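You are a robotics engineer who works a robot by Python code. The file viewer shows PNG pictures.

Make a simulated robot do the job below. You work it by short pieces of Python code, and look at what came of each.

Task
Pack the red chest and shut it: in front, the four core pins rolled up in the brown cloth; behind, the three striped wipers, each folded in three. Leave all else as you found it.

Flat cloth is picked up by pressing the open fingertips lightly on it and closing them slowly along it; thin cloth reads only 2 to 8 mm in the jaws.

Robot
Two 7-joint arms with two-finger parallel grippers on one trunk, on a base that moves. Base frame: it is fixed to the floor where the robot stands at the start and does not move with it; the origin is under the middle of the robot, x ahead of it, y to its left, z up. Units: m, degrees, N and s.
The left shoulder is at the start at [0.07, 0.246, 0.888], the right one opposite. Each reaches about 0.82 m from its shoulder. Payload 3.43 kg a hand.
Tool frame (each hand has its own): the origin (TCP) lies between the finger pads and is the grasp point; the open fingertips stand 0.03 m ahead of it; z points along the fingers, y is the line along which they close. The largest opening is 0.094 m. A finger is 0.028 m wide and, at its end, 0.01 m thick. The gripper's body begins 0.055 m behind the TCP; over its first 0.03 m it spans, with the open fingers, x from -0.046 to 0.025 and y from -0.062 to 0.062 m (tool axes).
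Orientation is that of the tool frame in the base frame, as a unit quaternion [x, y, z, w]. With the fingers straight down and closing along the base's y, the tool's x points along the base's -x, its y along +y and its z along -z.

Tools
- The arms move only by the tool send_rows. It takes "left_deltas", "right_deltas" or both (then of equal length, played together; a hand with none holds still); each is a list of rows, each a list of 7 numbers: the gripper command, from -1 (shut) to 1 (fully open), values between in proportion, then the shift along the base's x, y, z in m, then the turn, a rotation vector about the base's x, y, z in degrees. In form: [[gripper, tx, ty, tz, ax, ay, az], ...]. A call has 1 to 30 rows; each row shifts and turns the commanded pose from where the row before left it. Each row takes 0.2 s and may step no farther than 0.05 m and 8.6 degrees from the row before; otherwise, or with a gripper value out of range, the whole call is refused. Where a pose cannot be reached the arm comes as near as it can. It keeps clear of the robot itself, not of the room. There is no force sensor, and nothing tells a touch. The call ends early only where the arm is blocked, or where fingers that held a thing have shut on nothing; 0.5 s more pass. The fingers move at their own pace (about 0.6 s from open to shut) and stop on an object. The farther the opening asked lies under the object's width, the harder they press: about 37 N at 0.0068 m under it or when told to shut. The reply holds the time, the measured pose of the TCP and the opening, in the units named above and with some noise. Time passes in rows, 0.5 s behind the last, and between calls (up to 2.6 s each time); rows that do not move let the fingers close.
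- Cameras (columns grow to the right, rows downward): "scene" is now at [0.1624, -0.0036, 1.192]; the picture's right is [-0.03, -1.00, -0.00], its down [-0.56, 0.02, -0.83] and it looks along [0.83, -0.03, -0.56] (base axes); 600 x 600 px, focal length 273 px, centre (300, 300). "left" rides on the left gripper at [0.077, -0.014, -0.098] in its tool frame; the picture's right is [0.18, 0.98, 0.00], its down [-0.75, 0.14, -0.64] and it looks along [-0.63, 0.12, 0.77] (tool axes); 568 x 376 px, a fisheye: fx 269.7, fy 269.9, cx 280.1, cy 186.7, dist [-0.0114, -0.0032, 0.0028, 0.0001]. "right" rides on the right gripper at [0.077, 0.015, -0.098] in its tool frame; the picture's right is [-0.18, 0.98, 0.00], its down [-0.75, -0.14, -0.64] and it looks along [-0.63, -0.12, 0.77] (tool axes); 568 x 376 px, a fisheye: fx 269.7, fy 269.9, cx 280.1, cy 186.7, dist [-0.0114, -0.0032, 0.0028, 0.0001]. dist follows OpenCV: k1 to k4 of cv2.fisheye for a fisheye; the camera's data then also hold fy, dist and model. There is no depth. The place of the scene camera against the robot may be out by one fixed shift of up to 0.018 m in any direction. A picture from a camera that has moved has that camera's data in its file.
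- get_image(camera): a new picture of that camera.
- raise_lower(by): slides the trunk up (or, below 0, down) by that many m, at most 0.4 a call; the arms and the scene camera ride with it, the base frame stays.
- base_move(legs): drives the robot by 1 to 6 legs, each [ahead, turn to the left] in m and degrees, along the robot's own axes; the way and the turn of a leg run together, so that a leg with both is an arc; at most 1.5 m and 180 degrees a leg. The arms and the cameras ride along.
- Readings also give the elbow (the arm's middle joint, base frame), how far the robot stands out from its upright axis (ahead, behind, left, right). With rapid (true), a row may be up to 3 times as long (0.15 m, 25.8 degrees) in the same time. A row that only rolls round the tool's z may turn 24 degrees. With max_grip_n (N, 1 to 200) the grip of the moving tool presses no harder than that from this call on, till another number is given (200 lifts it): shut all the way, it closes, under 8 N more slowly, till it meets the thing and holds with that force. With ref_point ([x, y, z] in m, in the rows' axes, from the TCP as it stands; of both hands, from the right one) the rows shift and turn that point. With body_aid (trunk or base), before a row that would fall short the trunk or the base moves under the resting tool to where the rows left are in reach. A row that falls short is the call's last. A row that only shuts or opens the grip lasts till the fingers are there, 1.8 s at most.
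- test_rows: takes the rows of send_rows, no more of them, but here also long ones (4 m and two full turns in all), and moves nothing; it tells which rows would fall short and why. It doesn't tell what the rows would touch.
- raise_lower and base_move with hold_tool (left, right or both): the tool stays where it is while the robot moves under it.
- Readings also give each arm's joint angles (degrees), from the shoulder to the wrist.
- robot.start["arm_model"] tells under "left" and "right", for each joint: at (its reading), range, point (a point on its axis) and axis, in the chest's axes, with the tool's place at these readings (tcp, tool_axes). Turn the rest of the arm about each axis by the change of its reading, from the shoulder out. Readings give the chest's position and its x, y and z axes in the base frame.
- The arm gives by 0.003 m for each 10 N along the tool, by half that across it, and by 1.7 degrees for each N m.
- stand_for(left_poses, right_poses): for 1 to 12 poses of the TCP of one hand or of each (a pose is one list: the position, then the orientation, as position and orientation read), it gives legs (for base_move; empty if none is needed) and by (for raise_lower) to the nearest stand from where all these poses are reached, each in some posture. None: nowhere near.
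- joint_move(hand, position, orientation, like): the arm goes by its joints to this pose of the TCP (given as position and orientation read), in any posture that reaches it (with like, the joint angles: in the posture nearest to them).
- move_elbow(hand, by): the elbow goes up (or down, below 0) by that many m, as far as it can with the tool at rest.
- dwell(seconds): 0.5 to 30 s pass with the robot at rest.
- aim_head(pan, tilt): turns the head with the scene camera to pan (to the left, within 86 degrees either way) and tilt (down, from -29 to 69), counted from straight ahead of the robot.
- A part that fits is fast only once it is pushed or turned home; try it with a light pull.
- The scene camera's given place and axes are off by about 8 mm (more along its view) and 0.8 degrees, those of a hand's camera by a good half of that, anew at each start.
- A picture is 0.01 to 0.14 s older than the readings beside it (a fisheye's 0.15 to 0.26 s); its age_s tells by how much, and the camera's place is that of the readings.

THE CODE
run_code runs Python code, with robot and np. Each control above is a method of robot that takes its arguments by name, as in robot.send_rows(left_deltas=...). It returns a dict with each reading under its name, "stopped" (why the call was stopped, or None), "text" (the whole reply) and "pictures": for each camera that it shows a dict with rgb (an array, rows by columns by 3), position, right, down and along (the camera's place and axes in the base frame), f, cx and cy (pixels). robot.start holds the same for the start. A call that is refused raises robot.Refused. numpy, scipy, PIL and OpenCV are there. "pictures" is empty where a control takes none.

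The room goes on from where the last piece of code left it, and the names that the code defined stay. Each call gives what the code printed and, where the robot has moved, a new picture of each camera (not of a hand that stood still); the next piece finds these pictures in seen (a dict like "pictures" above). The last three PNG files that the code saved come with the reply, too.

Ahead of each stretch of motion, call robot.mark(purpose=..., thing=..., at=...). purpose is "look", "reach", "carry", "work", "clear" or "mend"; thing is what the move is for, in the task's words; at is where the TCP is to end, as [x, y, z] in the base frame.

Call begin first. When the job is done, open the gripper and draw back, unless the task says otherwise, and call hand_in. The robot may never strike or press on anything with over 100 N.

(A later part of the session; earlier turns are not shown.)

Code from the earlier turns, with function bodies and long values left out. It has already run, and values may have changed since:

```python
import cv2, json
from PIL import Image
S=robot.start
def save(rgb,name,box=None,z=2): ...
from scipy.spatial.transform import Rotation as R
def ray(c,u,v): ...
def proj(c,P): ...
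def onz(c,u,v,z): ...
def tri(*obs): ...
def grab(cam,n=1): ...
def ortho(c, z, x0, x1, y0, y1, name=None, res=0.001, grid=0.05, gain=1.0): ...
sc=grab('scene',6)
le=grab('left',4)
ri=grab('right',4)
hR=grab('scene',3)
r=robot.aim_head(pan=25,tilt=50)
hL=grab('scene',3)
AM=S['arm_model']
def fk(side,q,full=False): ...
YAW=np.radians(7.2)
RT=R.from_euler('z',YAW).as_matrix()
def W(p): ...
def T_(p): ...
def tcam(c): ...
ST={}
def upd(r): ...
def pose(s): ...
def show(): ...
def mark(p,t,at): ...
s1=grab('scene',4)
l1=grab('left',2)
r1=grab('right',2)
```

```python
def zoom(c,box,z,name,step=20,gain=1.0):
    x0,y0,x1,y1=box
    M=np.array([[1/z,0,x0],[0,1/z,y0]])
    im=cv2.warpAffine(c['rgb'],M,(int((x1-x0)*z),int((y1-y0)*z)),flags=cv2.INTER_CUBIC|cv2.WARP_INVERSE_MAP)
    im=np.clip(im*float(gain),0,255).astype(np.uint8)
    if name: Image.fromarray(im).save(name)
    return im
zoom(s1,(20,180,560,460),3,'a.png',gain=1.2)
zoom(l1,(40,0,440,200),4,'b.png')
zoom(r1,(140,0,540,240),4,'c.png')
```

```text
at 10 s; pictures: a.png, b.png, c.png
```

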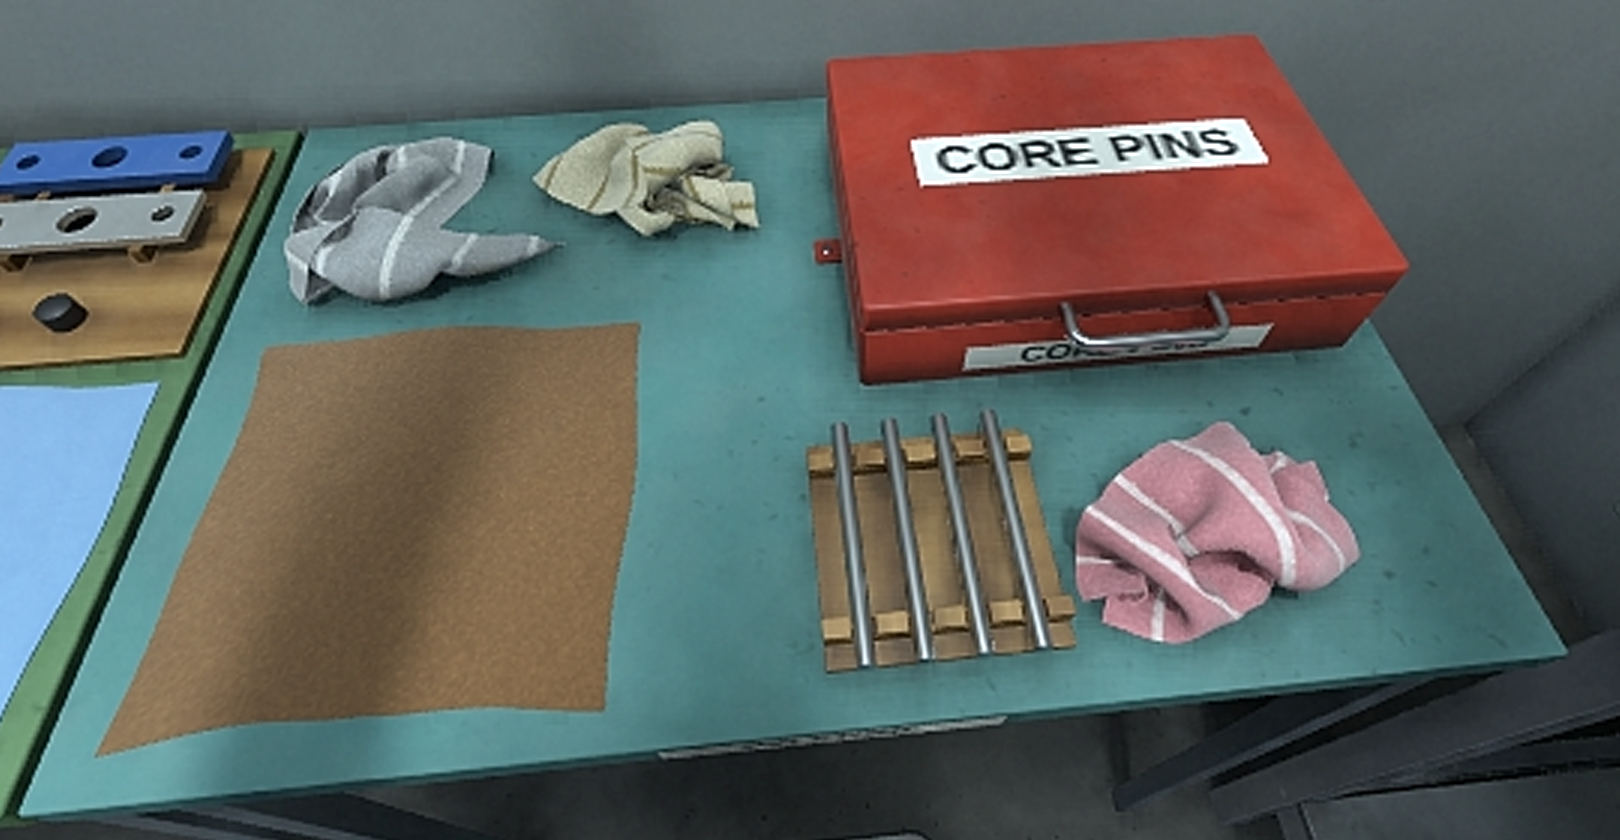

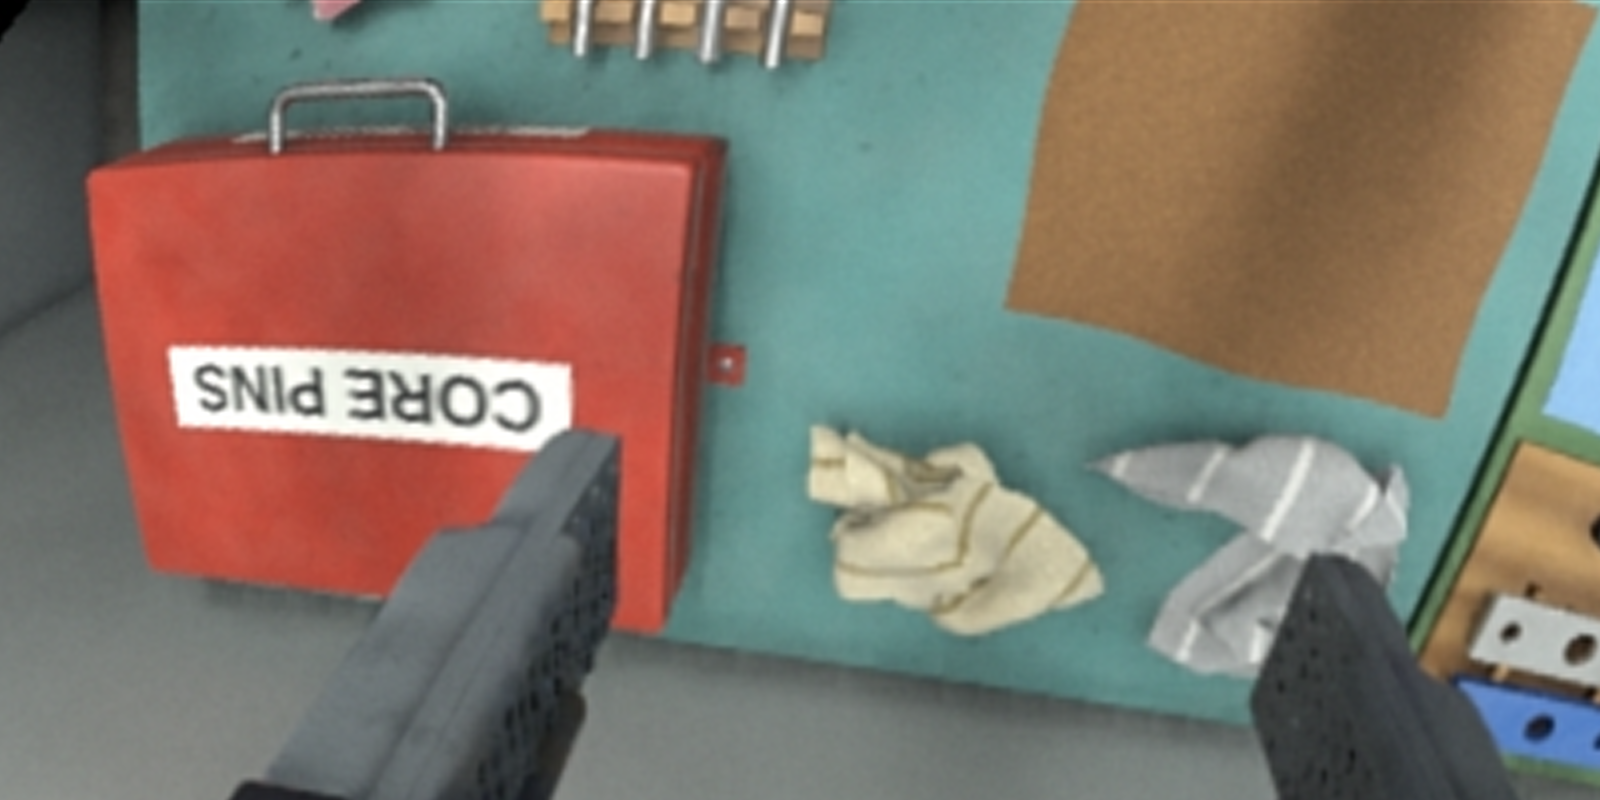

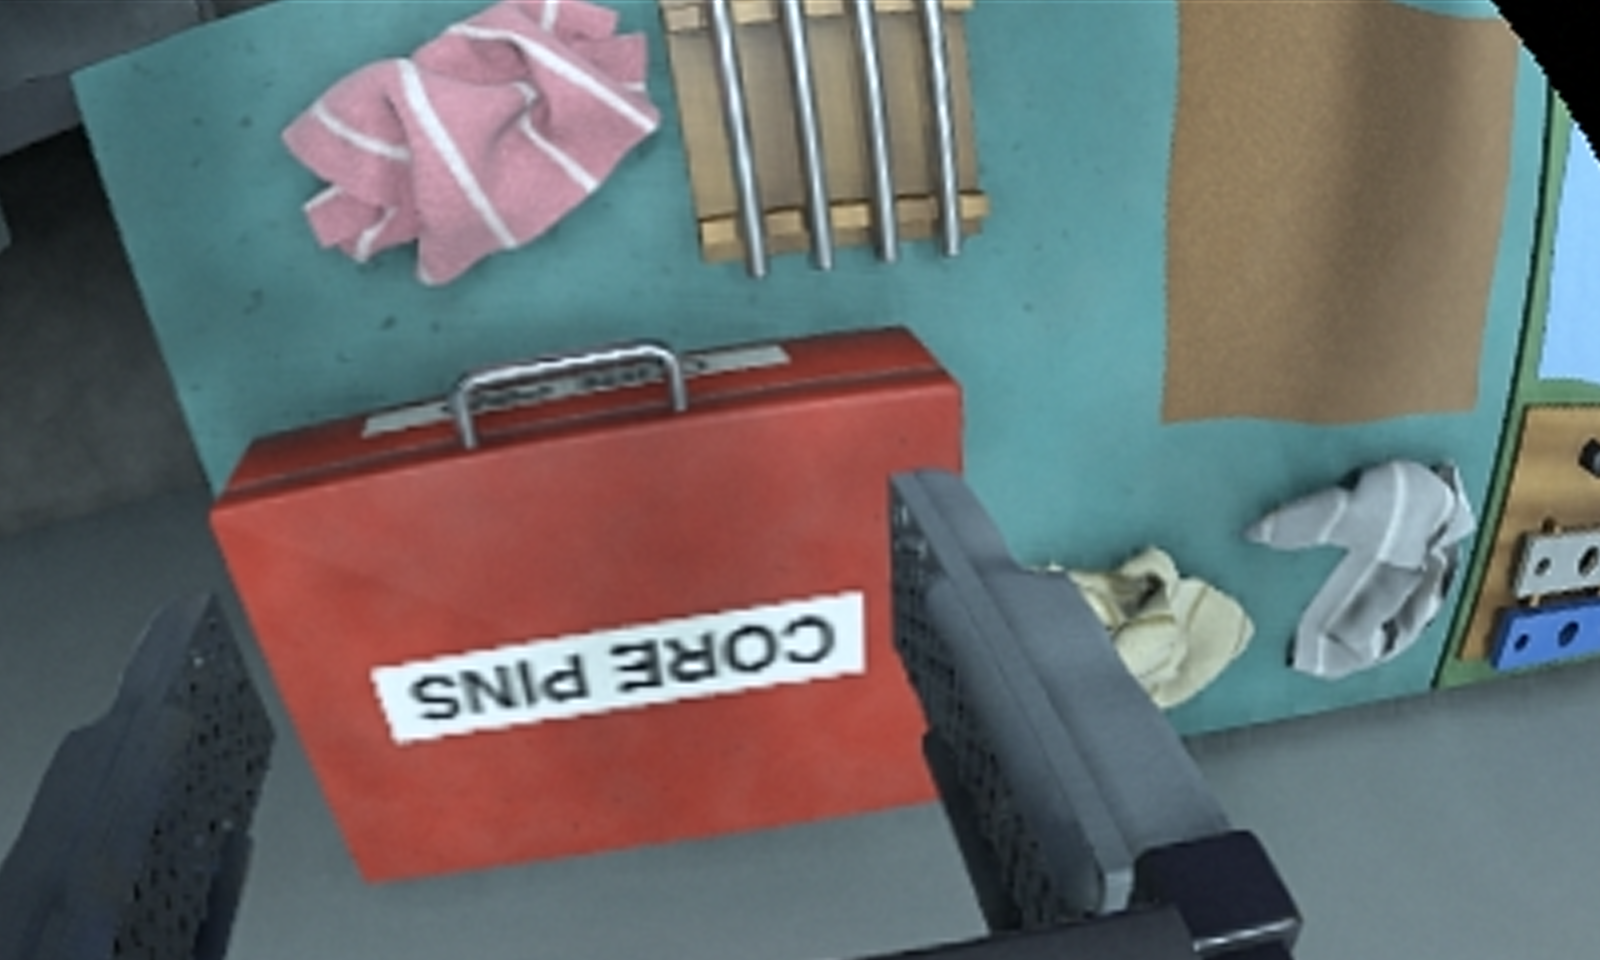

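```python
from scipy.optimize import least_squares
A=lambda u,v:('sc',u/4-.5,200+v/4-.5); B=lambda u,v:('sc',240+u/4-.5,200+v/4-.5)
L0=lambda u,v:('le',u/2.5-.5,v/2.5-.5); R0=lambda u,v:('ri',u/2.5-.5,v/2.5-.5)
HL=lambda u,v:('hL',u/1.7-.5,v/1.7-.5); HR=lambda u,v:('hR',u/1.7-.5,v/1.7-.5)
S1=lambda u,v:('s1',20+u/3,180+v/3); L1=lambda u,v:('l1',40+u/4,v/4); R1=lambda u,v:('r1',140+u/4,v/4)
OBS={'cNR':[A(756,794),L0(855,147),R0(1249,241),HL(532,474),S1(605,711)],
'cFR':[A(847,401),L0(788,490),R0(1197,512),HL(592,333),S1(640,323),L1(1005,307),R1(1162,422)],
'cFL':[A(340,441),L0(1076,502),R0(1373,447),HL(404,305),S1(264,350),L1(1446,418),R1(1477,409)],
'cNL':[L0(1196,226),HL(293,418),S1(96,756),L1(1595,8)],
'tNR':[B(1124,656),L0(105,163),R0(497,395),HR(400,382),S1(1567,655),R1(72,78)],
'tNL':[L0(1232,204),HL(255,430),S1(20,814)],
'screw':[B(129,326),L0(605,534),HL(708,329),S1(826,251),L1(727,364)],
'bBL':[B(172,438),L0(581,408),HL(718,384),S1(864,384),L1(725,138),R1(905,326)],
'bBR':[B(766,381),L0(198,399),R0(643,603),HR(240,347),S1(1340,347),R1(252,440)],
'lFR':[B(805,250),L0(148,462),S1(1409,268),L1(88,177),R1(211,516)],
'lFL':[B(166,303),L0(566,485),S1(862,309),L1(688,166),R1(959,387)],
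'lBL':[B(126,131),HL(741,226),S1(828,61),L1(662,632)],
'lBR':[B(600,103),S1(1254,35),L1(150,571),R1(366,884)],
'lab1':[B(233,212),HL(791,276),S1(921,186),L1(572,365),R1(863,592)],
'lab2':[B(633,182),S1(1269,162),L1(168,346),R1(372,671)],
'lab3':[B(600,154),S1(1245,118),L1(180,425),R1(395,744)],
'lab4':[B(220,181),HL(788,259),S1(911,139),R1(864,671)],
'hL':[B(432,327),HL(884,358),S1(1081,340),L1(436,88),R1(671,351)],
'hR':[B(600,314),HL(1000,377),HR(123,352),S1(1222,330),L1(283,95),R1(461,385),L0(258,426)],
'p1f':[B(142,458),L0(603,372),HL(702,387),S1(839,425),L1(772,65),R1(952,253)],
'p4f':[B(332,438),HL(801,404),S1(988,411),L1(581,54),R1(758,274)],
'p1n':[B(177,697),L0(601,145),HL(696,489),S1(865,665),R0(1099,294)],
'p4n':[B(420,660),L0(435,151),HL(818,514),S1(1043,647)],
}
CAMS={k:tcam(v) for k,v in dict(sc=sc,le=le,ri=ri,hL=hL,hR=hR,s1=s1,l1=l1,r1=r1).items()}
KIND=dict(sc='scene',hL='scene',hR='scene',s1='scene',le='left',l1='left',ri='right',r1='right')
def corr(c,x,sh=None):
    d=dict(c);M=np.stack([c['right'],c['down'],c['along']],1)
    d['position']=np.array(c['position'])+M@x[:3]+(0 if sh is None else sh)
    M2=M@R.from_rotvec(x[3:6]).as_matrix();d['right'],d['down'],d['along']=M2.T
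    return d
def bundle(flat=('cNR','cFR','cFL','cNL')):
    names=list(OBS);X0=np.array([tri(*[(CAMS[c],u,v) for c,u,v in OBS[n]])[0] for n in names])
    def cams(x):
        cal=dict(scene=x[:6],left=x[6:12],right=x[12:18])
        return {k:corr(c,cal[KIND[k]],x[18:21] if KIND[k]=='scene' else None) for k,c in CAMS.items()}
    def f(x):
        C=cams(x);X=x[21:].reshape(-1,3);res=[]
        for n,p in zip(names,X):
            for c,u,v in OBS[n]: res+=list((proj(C[c],p)-[u,v])/0.6)
        res+=list(x[:3]/0.007)+list(x[3:6]/0.012)+list(x[6:9]/0.003)+list(x[9:12]/0.007)+list(x[12:15]/0.003)+list(x[15:18]/0.007)+list(x[18:21]/0.008)
        zs=np.array([X[names.index(n),2] for n in flat]);res+=list((zs-zs.mean())/0.0005)
        return np.array(res)
    o=least_squares(f,np.r_[np.zeros(21),X0.ravel()],loss='soft_l1',x_scale=0.01)
    C=cams(o.x);X=dict(zip(names,o.x[21:].reshape(-1,3)))
    for n in names: print(n,X[n],[round(float(np.linalg.norm(proj(C[c],X[n])-[u,v])),1) for c,u,v in OBS[n]])
    print(o.x[:21].reshape(-1,3));return o.x[:21],X
CAL,PT=bundle()
def cal(c,kind):
    i=dict(scene=0,left=6,right=12)[kind];return corr(tcam(c),CAL[i:i+6],CAL[18:21] if kind=='scene' else None)
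def G(kind,n=3): return cal(grab(kind,n),kind)
```

```text
cNR [0.4736 0.1113 0.8188] [0.7, 0.7, 0.3, 0.3, 0.1]
cFR [0.7557 0.1046 0.819 ] [0.6, 0.3, 0.5, 0.7, 0.5, 0.1, 0.1]
cFL [0.7578 0.3859 0.8189] [0.5, 0.3, 0.1, 0.7, 0.5, 0.1, 0.3]
cNL [0.4774 0.3902 0.819 ] [0.2, 0.8, 0.9, 0.3]
tNR [ 0.4507 -0.4602  0.8151] [0.2, 0.1, 8.2, 1.3, 0.0, 0.8]
tNL [0.4516 0.4221 0.8161] [0.6, 0.6, 0.3]
screw [ 0.8152 -0.0466  0.8204] [0.2, 0.3, 0.3, 0.3, 0.1]
bBL [ 0.6812 -0.0614  0.8216] [0.6, 0.4, 0.2, 0.3, 0.1, 0.3]
bBR [ 0.6808 -0.4255  0.8205] [0.1, 0.2, 0.2, 0.3, 1.0, 0.3]
lFR [ 0.6837 -0.4278  0.9065] [0.3, 0.2, 0.4, 0.2, 0.2]
lFL [ 0.6832 -0.0599  0.9064] [0.4, 0.8, 0.5, 0.8, 0.4]
lBL [ 0.949  -0.06    0.9068] [0.2, 0.1, 0.3, 0.2]
lBR [ 0.9519 -0.4287  0.9055] [0.5, 0.2, 0.6, 0.2]
lab1 [ 0.7902 -0.1135  0.9089] [0.2, 0.2, 0.1, 0.2, 0.1]
lab2 [ 0.79   -0.3736  0.9095] [0.2, 0.2, 0.1, 0.2]
lab3 [ 0.8416 -0.3756  0.9084] [0.2, 0.1, 0.4, 0.2]
lab4 [ 0.8417 -0.1139  0.9085] [0.4, 0.2, 0.1, 0.2]
hL [ 0.6503 -0.1949  0.8984] [0.5, 1.6, 0.7, 0.7, 0.6]
hR [ 0.6503 -0.2912  0.896 ] [0.8, 0.5, 1.3, 0.7, 0.6, 0.2, 0.9]
p1f [ 0.6357 -0.0395  0.8428] [0.4, 0.5, 0.5, 0.1, 0.5, 0.2]
p4f [ 0.6369 -0.1414  0.8421] [0.3, 0.1, 0.3, 0.6, 0.4]
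p1n [ 0.4795 -0.04    0.8382] [0.5, 0.4, 0.7, 0.5, 0.3]
p4n [ 0.4798 -0.1425  0.8392] [0.5, 0.3, 0.5, 0.3]
[[-0.0029 -0.0082  0.0068]
 [ 0.0055  0.0058  0.0086]
 [-0.0013  0.0026  0.0017]
 [-0.0011 -0.0003 -0.0007]
 [ 0.0008 -0.0006 -0.0019]
 [ 0.0049 -0.0008  0.004 ]
 [ 0.0059  0.0056 -0.0151]]
at 10 s; pictures: none, as the robot has not moved
```

```python
from scipy.spatial.transform import Slerp
s1c=cal(s1,'scene')
print('room corner',onz(s1c,508,322,0), 'bench far',onz(s1c,20+305/3,180+130/3,0.816))
def ori(z,x=None,y=None):
    z=np.array(z,float);z/=np.linalg.norm(z)
    if x is not None:
        x=np.array(x,float);x-=z*(x@z);x/=np.linalg.norm(x);y=np.cross(z,x)
    else:
        y=np.array(y,float);y-=z*(y@z);y/=np.linalg.norm(y);x=np.cross(y,z)
    return np.stack([x,y,z],1)
def rot(ax,deg): return R.from_rotvec(np.radians(deg)*np.array(dict(u=[1,0,0],v=[0,1,0],z=[0,0,1])[ax] if isinstance(ax,str) else ax,float)).as_matrix()
DOWN=ori([0,0,-1],x=[-1,0,0])
GW={'left':0.094,'right':0.094}
def plan(side,wps,start=None):
    """wps: (p,Q,width,speed m/row[,min rows]); None keeps. Returns samples (p,Q,w)."""
    p,Q=pose(side) if start is None else start[:2]; w=GW[side] if start is None else start[2];out=[]
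    for wp in wps:
        p2=p if wp[0] is None else np.array(wp[0],float);Q2=Q if wp[1] is None else wp[1];w2=w if wp[2] is None else wp[2]
        sp=wp[3] if len(wp)>3 and wp[3] else 0.04
        rv=R.from_matrix(Q2@Q.T).as_rotvec()
        n=max(int(np.ceil(np.linalg.norm(p2-p)/sp-1e-6)),int(np.ceil(np.degrees(np.linalg.norm(rv))/8.2)),wp[4] if len(wp)>4 else 1)
        for i in range(1,n+1):
            t=i/n;out.append((p+(p2-p)*t,R.from_rotvec(rv*t).as_matrix()@Q,w+(w2-w)*t))
        p,Q,w=p2,Q2,w2
    return out
def rows(side,smp,start=None):
    p,Q=pose(side) if start is None else start[:2];out=[]
    for p2,Q2,w in smp:
        out.append([float(np.clip(2*w/0.094-1,-1,1))]+[float(x) for x in W(p2-p)]+[float(x) for x in np.degrees(W(R.from_matrix(Q2@Q.T).as_rotvec()))]);p,Q=p2,Q2
    return out
def stretch(s,n):
    return s+[s[-1]]*(n-len(s))
def test(left=None,right=None):
    kw={};n=max(len(x) for x in(left,right) if x)
    for s,x in(('left',left),('right',right)):
        if x:
            x=stretch(x,n)
            if n>30: x=[x[int(round(i))] for i in np.linspace(0,n-1,30)]
            kw[s+'_deltas']=rows(s,x)
    r=robot.test_rows(**kw);print(r['text']);return r
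def run(left=None,right=None,quiet=False,**opt):
    n=max(len(x) for x in(left,right) if x);kw={}
    for s,x in(('left',left),('right',right)):
        if x: kw[s]=rows(s,stretch(x,n))
    k=int(np.ceil(n/30));m=int(np.ceil(n/k))
    for i in range(0,n,m):
        r=upd(robot.send_rows(**{s+'_deltas':v[i:i+m] for s,v in kw.items()},**opt))
        for s,v in kw.items(): GW[s]=(v[i:i+m][-1][0]+1)*0.047
        if r['stopped']: print('STOPPED',r['stopped']);print(r['text']);break
    for s,x in(('left',left),('right',right)):
        if x and not quiet:
            p,Q=pose(s);print(s,'at',p,'err',p-x[-1][0],'ang %.1f'%np.degrees(R.from_matrix(Q@x[-1][1].T).magnitude()),'w',ST[s+'_gripper_width'],'q',ST[s+'_joint angles'])
    return r
HINGE=np.array([0.953,-0.243,0.885]);BAR=np.array([0.648,-0.243,0.897])
def lidpose(th,sx):
    b=HINGE+rot('v',th)@(BAR-HINGE);pit=np.radians(45-0.45*th)
    Q=ori([np.cos(pit),0,-np.sin(pit)],x=[0,sx,0]);return b-Q[:,2]*0.017,Q
for sx in(-1,1):
    p,Q=lidpose(0,sx)
    sm=plan('right',[(p-Q[:,2]*0.07,Q,0.03),(p,Q,0.03)]+[(*lidpose(t,sx),0) for t in range(7,106,7)])
    print(sx,len(sm));test(right=sm)
```

```text
room corner [ 1.0201 -1.2475  0.    ] bench far [1.0199 0.4273 0.816 ]
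-1 30
right hand would fall short: row 10, 11, 12, 13 (row 10: joint 4 at its end (1 is at the shoulder); short by 0.017 m and 5.0 degrees; another posture of the arm reaches the last pose; with body_aid the robot looks for a place from which the rows are in reach)
1 29
right hand would fall short: row 9, 10, 11, 12 (row 9: joint 4 at its end (1 is at the shoulder); short by 0.014 m and 4.0 degrees; another posture of the arm reaches the last pose; with body_aid the robot looks for a place from which the rows are in reach)
at 10 s; pictures: scene
```

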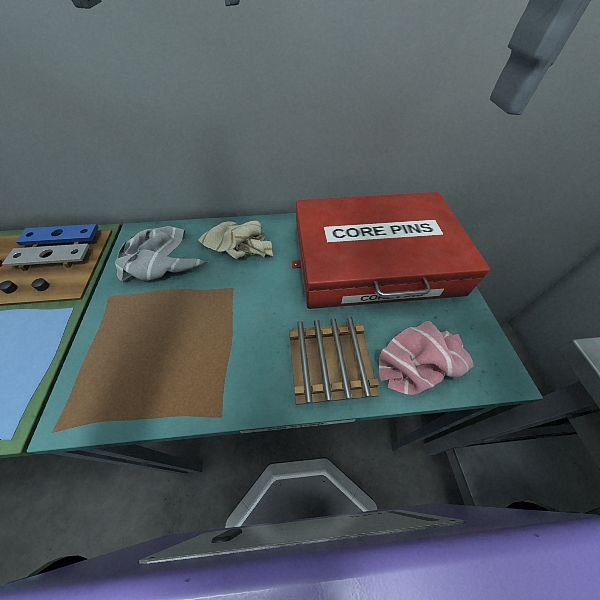

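```python
def lidpose(th,sx):
    b=HINGE+rot('v',th)@(BAR-HINGE);pit=np.radians(62-0.55*th)
    Q=ori([np.cos(pit),0,-np.sin(pit)],x=[0,sx,0]);return b-Q[:,2]*0.017,Q
def ik_track(side,smp,q0=None,verbose=True):
    q=np.array(ST[side+'_joint angles'] if q0 is None else q0,float);C=T_(ST['chest position']);Rc=RT.T@np.array(ST['chest axes']).T
    rg=np.array(AM[side]['range']);out=[]
    for p,Q,w in smp:
        pc=Rc.T@(p-C);Qc=Rc.T@Q;qq=q.copy()
        def f(x):
            T,Qq=fk(side,x);return np.r_[(T-pc)*1000,R.from_matrix(Qq@Qc.T).as_rotvec()*300,(x-qq)*0.02]
        o=least_squares(f,np.clip(q,rg[:,0]+.1,rg[:,1]-.1),bounds=(rg[:,0],rg[:,1]));q=o.x;out.append((q.round(0),round(float(np.linalg.norm(o.fun[:6])),1)))
    if verbose:
        for o in out[::max(1,len(out)//8)]+out[-1:]: print(o)
    return out
for sx in(-1,1):
    p,Q=lidpose(0,sx)
    sm=plan('right',[(p-Q[:,2]*0.05,Q,0.03),(p,Q,0.03)]+[(*lidpose(t,sx),0) for t in range(7,106,7)])
    print(sx,len(sm));test(right=sm);ik_track('right',sm)
```

```text
-1 29
every row is in reach
(array([ 158.,   45.,   68.,   94.,   22., -154.,  108.]), 0.0)
(array([ 139.,   55.,   86.,  111.,   -1., -147.,   89.]), 0.0)
(array([ 118.,   62.,  100.,  126.,  -25., -137.,   64.]), 0.0)
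(array([  98.,   70.,  106.,  137.,  -53., -120.,   31.]), 0.0)
(array([  85.,   75.,  103.,  140.,  -79., -101.,    6.]), 0.0)
(array([  89.,   74.,  107.,  139.,  -79., -102.,    6.]), 0.0)
(array([  96.,   68.,  112.,  129.,  -80., -104.,    2.]), 0.0)
(array([ 97.,  58., 114., 114., -93., -97.,  -8.]), 0.0)
(array([  96.,   46.,  113.,   94., -113.,  -79.,  -20.]), 0.0)
(array([  94.,   33.,  110.,   67., -134.,  -52.,  -29.]), 0.0)
(array([  93.,   26.,  108.,   55., -142.,  -41.,  -30.]), 0.0)
1 29
right hand would fall short: row 12 (row 12: joint 1, 7 at its end (1 is at the shoulder); short by 0.009 m and 3.0 degrees; another posture of the arm reaches the last pose; with body_aid the robot looks for a place from which the rows are in reach)
(array([ 161.,   45.,   65.,   94.,   19., -146.,  115.]), 0.0)
(array([ 156.,   58.,   66.,  112.,   -8., -123.,  125.]), 0.0)
(array([ 153.,   67.,   62.,  126.,  -31., -106.,  142.]), 0.0)
(array([148.,  72.,  55., 137., -56., -94., 164.]), 0.0)
(array([170.,  37.,  13., 139., -74., -43., 172.]), 4.5)
(array([170.,  52.,  21., 136., -75., -59., 172.]), 14.3)
(array([170.,  54.,  32., 128., -75., -64., 172.]), 6.7)
(array([164.,  45.,  36., 114., -84., -54., 171.]), 0.0)
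(array([ 147.,   39.,   45.,   94., -100.,  -45.,  172.]), 0.0)
(array([ 121.,   31.,   64.,   67., -124.,  -37.,  172.]), 0.0)
(array([ 113.,   26.,   69.,   55., -133.,  -31.,  172.]), 0.0)
at 10 s; pictures: scene
```

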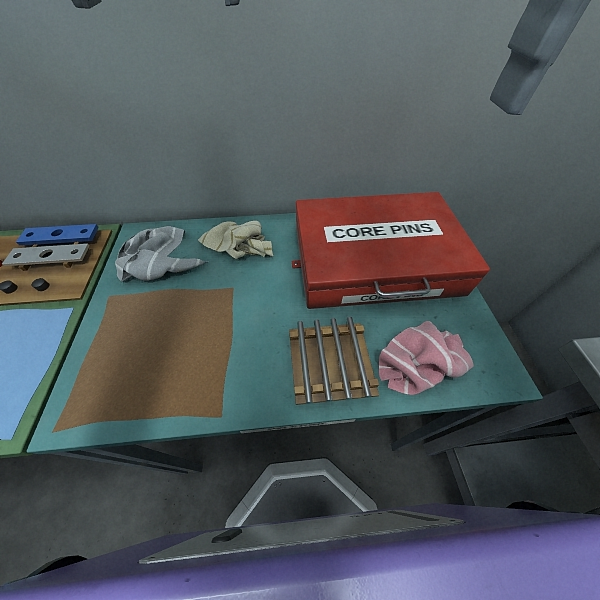

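```python
p,Q=lidpose(0,-1)
mark('reach','red chest handle',p)
run(right=plan('right',[(p-Q[:,2]*0.05,Q,0.026,0.035)]))
print(ST['right_elbow'])
r2=G('right');s2=G('scene')
def over(c,pts,name,z=2.5,box=None,gain=1.0):
    h,w=c['rgb'].shape[:2];box=box or (0,0,w,h);im=zoom(c,box,z,None,gain=gain)
    for i,P in enumerate(pts):
        u,v=(proj(c,P)-box[:2])*z;cv2.circle(im,(int(u),int(v)),4,(0,255,0),1);cv2.putText(im,str(i),(int(u)+5,int(v)-5),0,0.45,(0,255,0),1)
    Image.fromarray(im).save(name)
def tips(s):
    p,Q=pose(s);w=ST[s+'_gripper_width'];return [p+Q@[0,a*w/2,0.03] for a in(-1,1)]
over(r2,[PT['hL'],PT['hR'],BAR,PT['lFL'],PT['lFR']]+tips('right'),'a.png')
over(s2,[PT['hL'],PT['hR'],BAR]+tips('right'),'b.png',4,(280,170,560,420))
```

```text
right at [ 0.6158 -0.2425  0.9557] err [-0.0008  0.0005 -0.0005] ang 0.3 w 0.026 q [91.1, 76.1, 101.4, 141.7, -72.9, -103.9, 7.8]
[0.431, -0.483, 1.075]
at 13 s; pictures: scene, right, a.png, b.png
```

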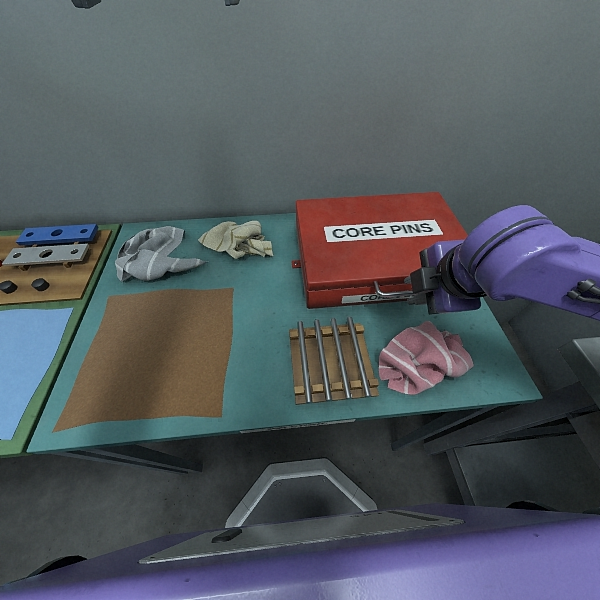

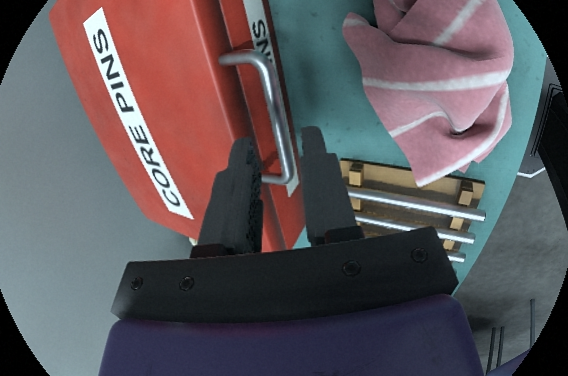

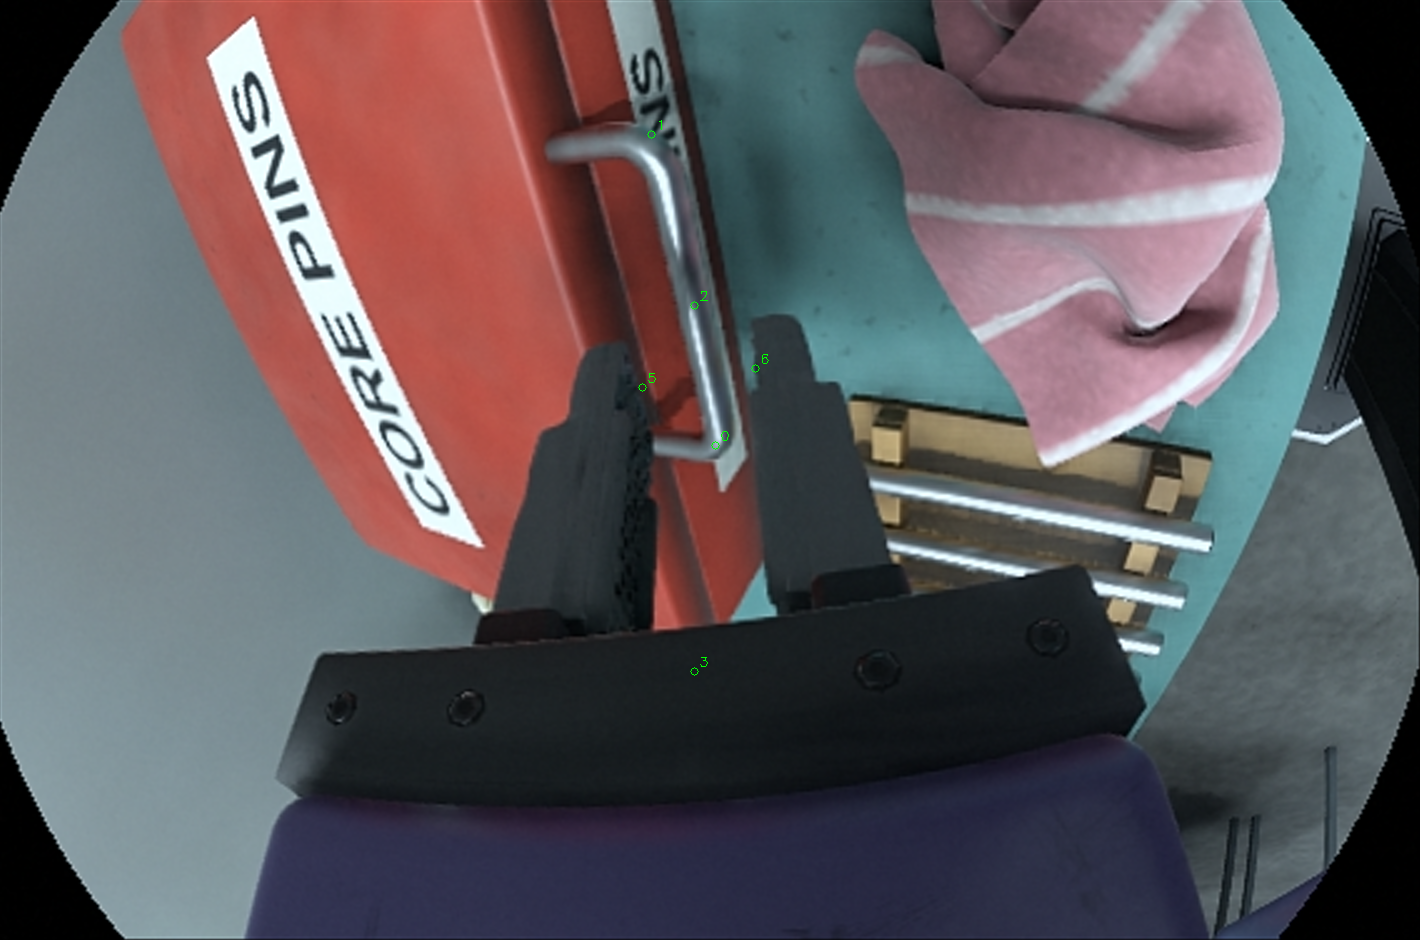

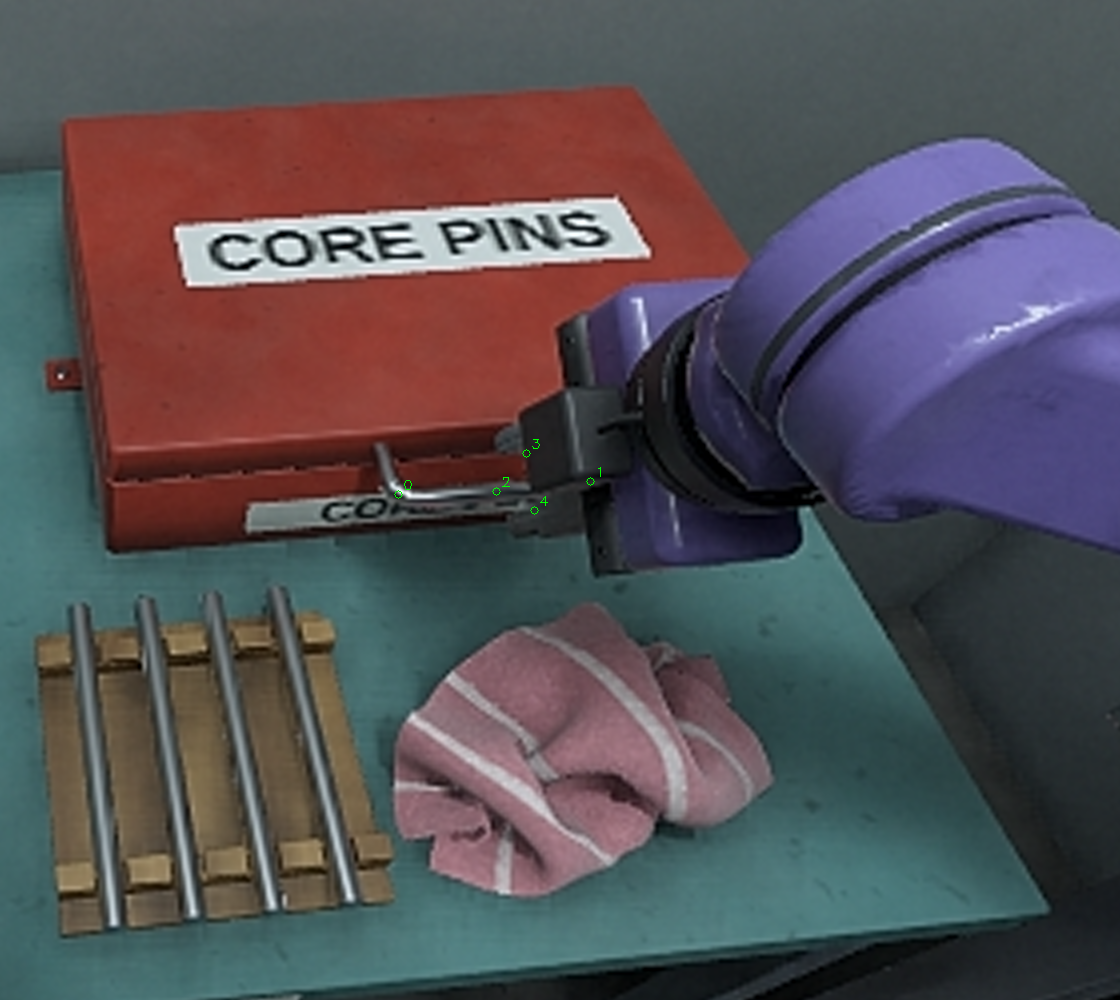

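```python
p,Q=lidpose(0,-1)
run(right=plan('right',[(p,Q,0.024,0.02),(None,None,0,None,1),(None,None,0,None,2)]),max_grip_n=15)
if 0.004<ST['right_gripper_width']<0.014:
    mark('work','red chest lid',lidpose(90,-1)[0])
    run(right=plan('right',[(*lidpose(t,-1),0) for t in (1.5,4,8,13,18,24,30,36,42,48,54,60,66,72,78,83,87,90)]))
r3=G('right');s3=G('scene')
zoom(s3,(260,0,560,330),3.5,'a.png',gain=1.3)
```

```text
right at [ 0.6409 -0.2436  0.9122] err [ 0.0009 -0.0006  0.0002] ang 0.5 w 0.0099 q [83.2, 74.2, 99.7, 138.1, -84.9, -97.2, 4.3]
right at [ 0.9473 -0.2431  1.1935] err [-0.0011 -0.0001 -0.0002] ang 1.0 w 0.0099 q [94.7, 38.4, 111.6, 78.5, -125.0, -64.0, -25.3]
at 19 s; pictures: scene, right, a.png
```

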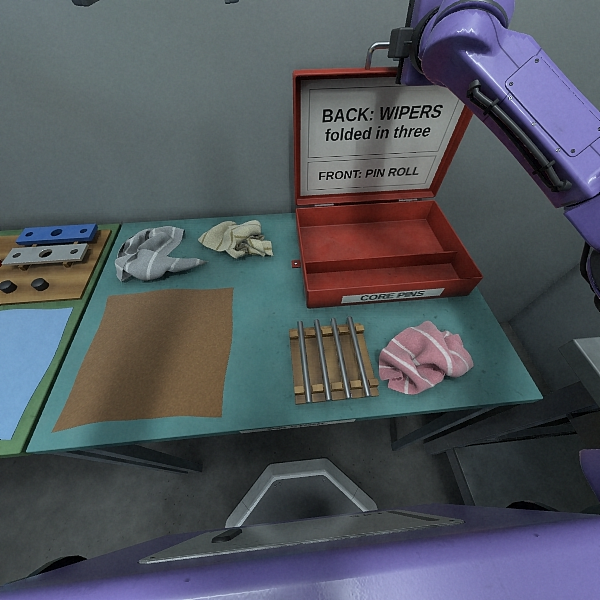

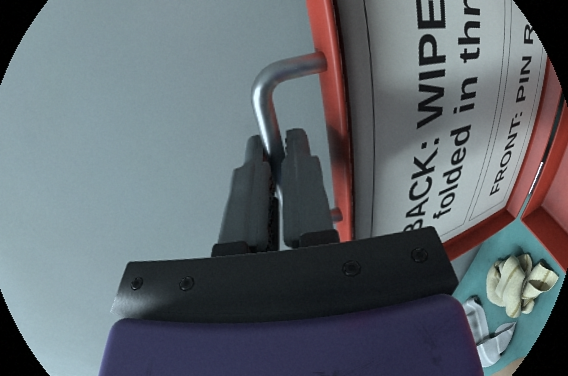

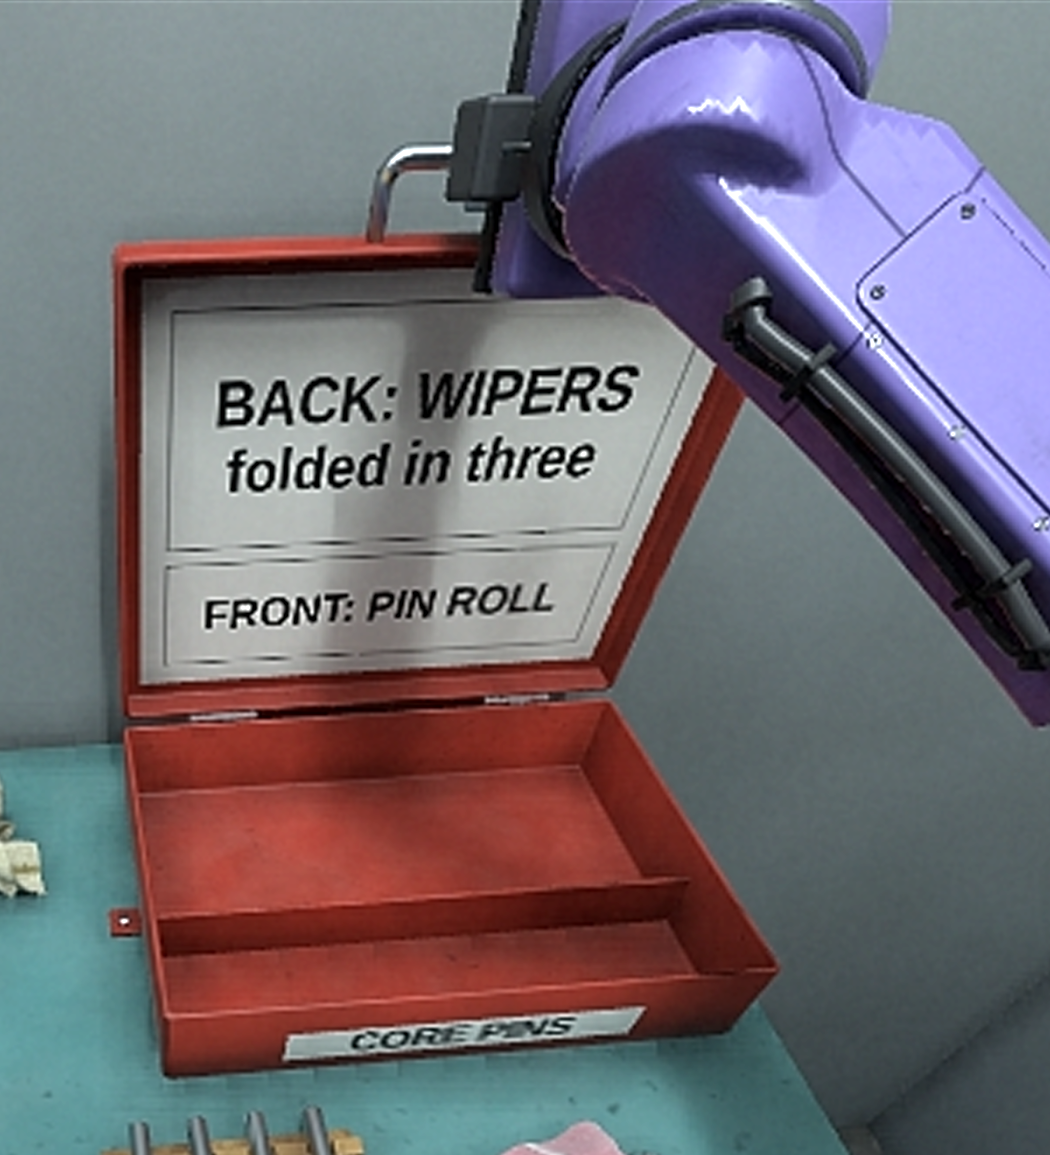

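```python
Z=lambda u,v:(260+u/3.5,v/3.5)
print('floor pts',[onz(s3,*Z(u,v),0.821) for u,v in[(140,796),(582,766),(163,957),(667,921)]])
print('rim',[onz(s3,*Z(u,v),0.885) for u,v in[(125,730),(610,702),(163,1017),(779,968)]])
for z in(0.86,0.865,0.87):print('div',[onz(s3,*Z(u,v),z) for u,v in[(160,918),(688,877)]])
mark('work','red chest lid',lidpose(97,-1)[0])
run(right=plan('right',[(*lidpose(t,-1),0) for t in (92,94,95.5,97)]))
r4=G('right')
zoom(r3,(180,20,400,260),4,'a.png');zoom(r4,(180,20,400,260),4,'b.png')
```

```text
floor pts [array([ 0.9469, -0.0706,  0.821 ]), array([ 0.9486, -0.4289,  0.821 ]), array([ 0.7799, -0.0702,  0.821 ]), array([ 0.7786, -0.427 ,  0.821 ])]
rim [array([ 0.9437, -0.0593,  0.885 ]), array([ 0.9419, -0.423 ,  0.885 ]), array([ 0.6804, -0.0578,  0.885 ]), array([ 0.6813, -0.4238,  0.885 ])]
div [array([ 0.7799, -0.0674,  0.86  ]), array([ 0.7826, -0.4251,  0.86  ])]
div [array([ 0.7752, -0.0668,  0.865 ]), array([ 0.7779, -0.4206,  0.865 ])]
div [array([ 0.7706, -0.0662,  0.87  ]), array([ 0.7732, -0.4161,  0.87  ])]
right at [ 0.9755 -0.2432  1.1899] err [-0.0098 -0.0002  0.0011] ang 0.6 w 0.0099 q [94.5, 34.5, 109.2, 70.4, -131.8, -54.4, -26.9]
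at 21 s; pictures: scene, right, left, a.png, b.png
```

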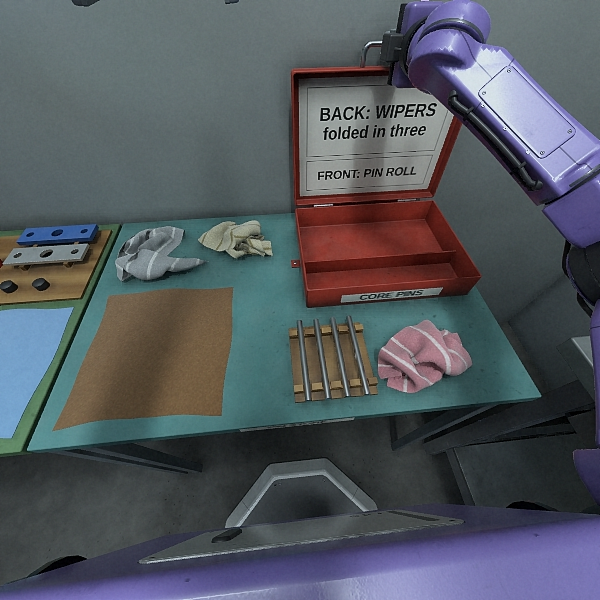

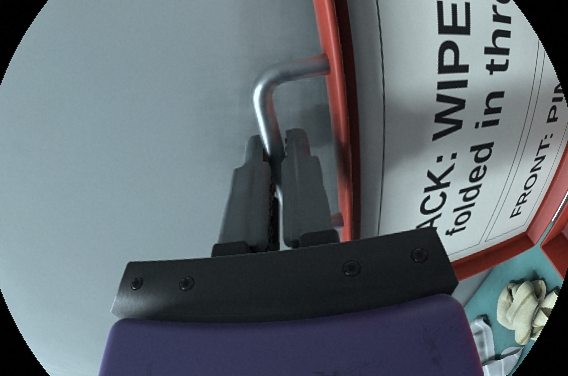

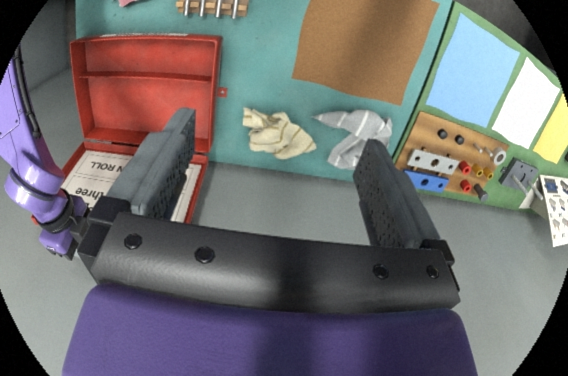

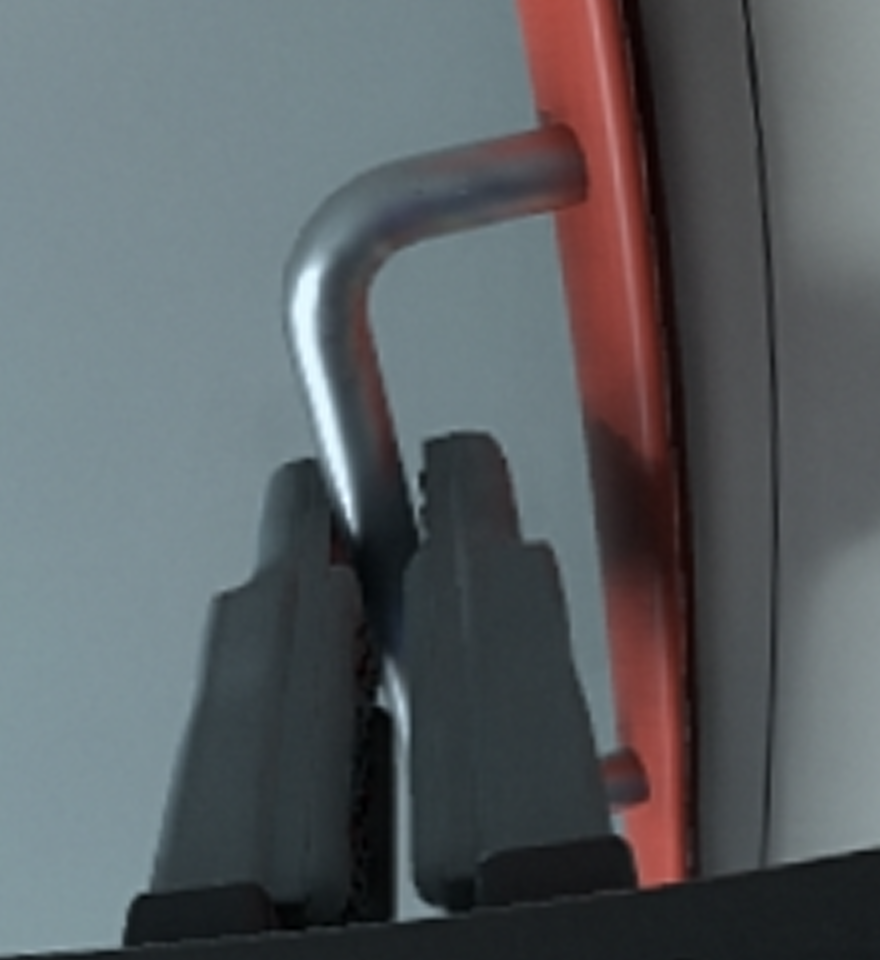

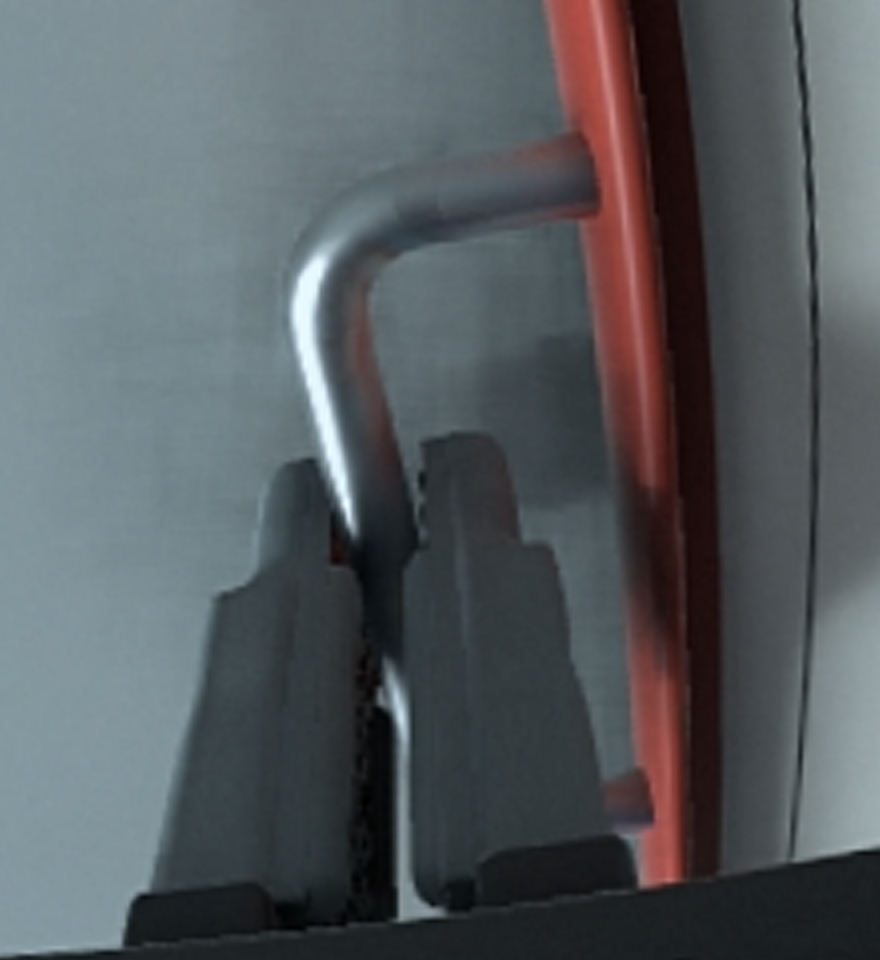

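```python
mark('clear','red chest lid',[0.60,-0.33,1.10])
p,Q=pose('right')
run(right=plan('right',[(p-Q[:,2]*0.008,None,0.024,None,1),(None,None,0.024,None,2),(p-Q[:,2]*0.08,None,0.024,0.02)]),max_grip_n=200)
s=G('scene',1)
print('lid top corner',proj(s,HINGE+rot('v',95)@(np.array([0.683,-0.06,0.907])-HINGE)))
mark('reach','core pin',[0.558,-0.040,0.86])
a=plan('right',[([0.60,-0.34,1.10],DOWN,0.04,0.03)]);b=plan('left',[([0.558,-0.040,0.93],DOWN,0.028,0.035)])
print(len(a),len(b));t=test(left=b,right=a)
if 'every row' in t['text']: run(left=b,right=a)
l5=G('left')
over(l5,[PT[k] for k in('p1f','p1n','p4f','p4n')]+tips('left'),'a.png')
```

```text
right at [ 0.9073 -0.2427  1.2012] err [ 0.0108  0.0006 -0.0011] ang 1.2 w 0.024 q [93.5, 45.5, 111.7, 91.7, -129.2, -66.2, -18.8]
lid top corner [291.7874  68.8842]
15 12
every row is in reach
left at [ 0.5566 -0.0398  0.9305] err [-0.0014  0.0002  0.0005] ang 0.4 w 0.0281 q [149.4, 0.1, 51.3, 112.2, -14.6, -60.4, 83.7]
right at [ 0.5995 -0.3394  1.101 ] err [-0.0005  0.0006  0.001 ] ang 0.4 w 0.0389 q [134.9, 71.5, 77.9, 110.6, -4.4, -148.9, 103.7]
at 26 s; pictures: scene, right, left, a.png
```

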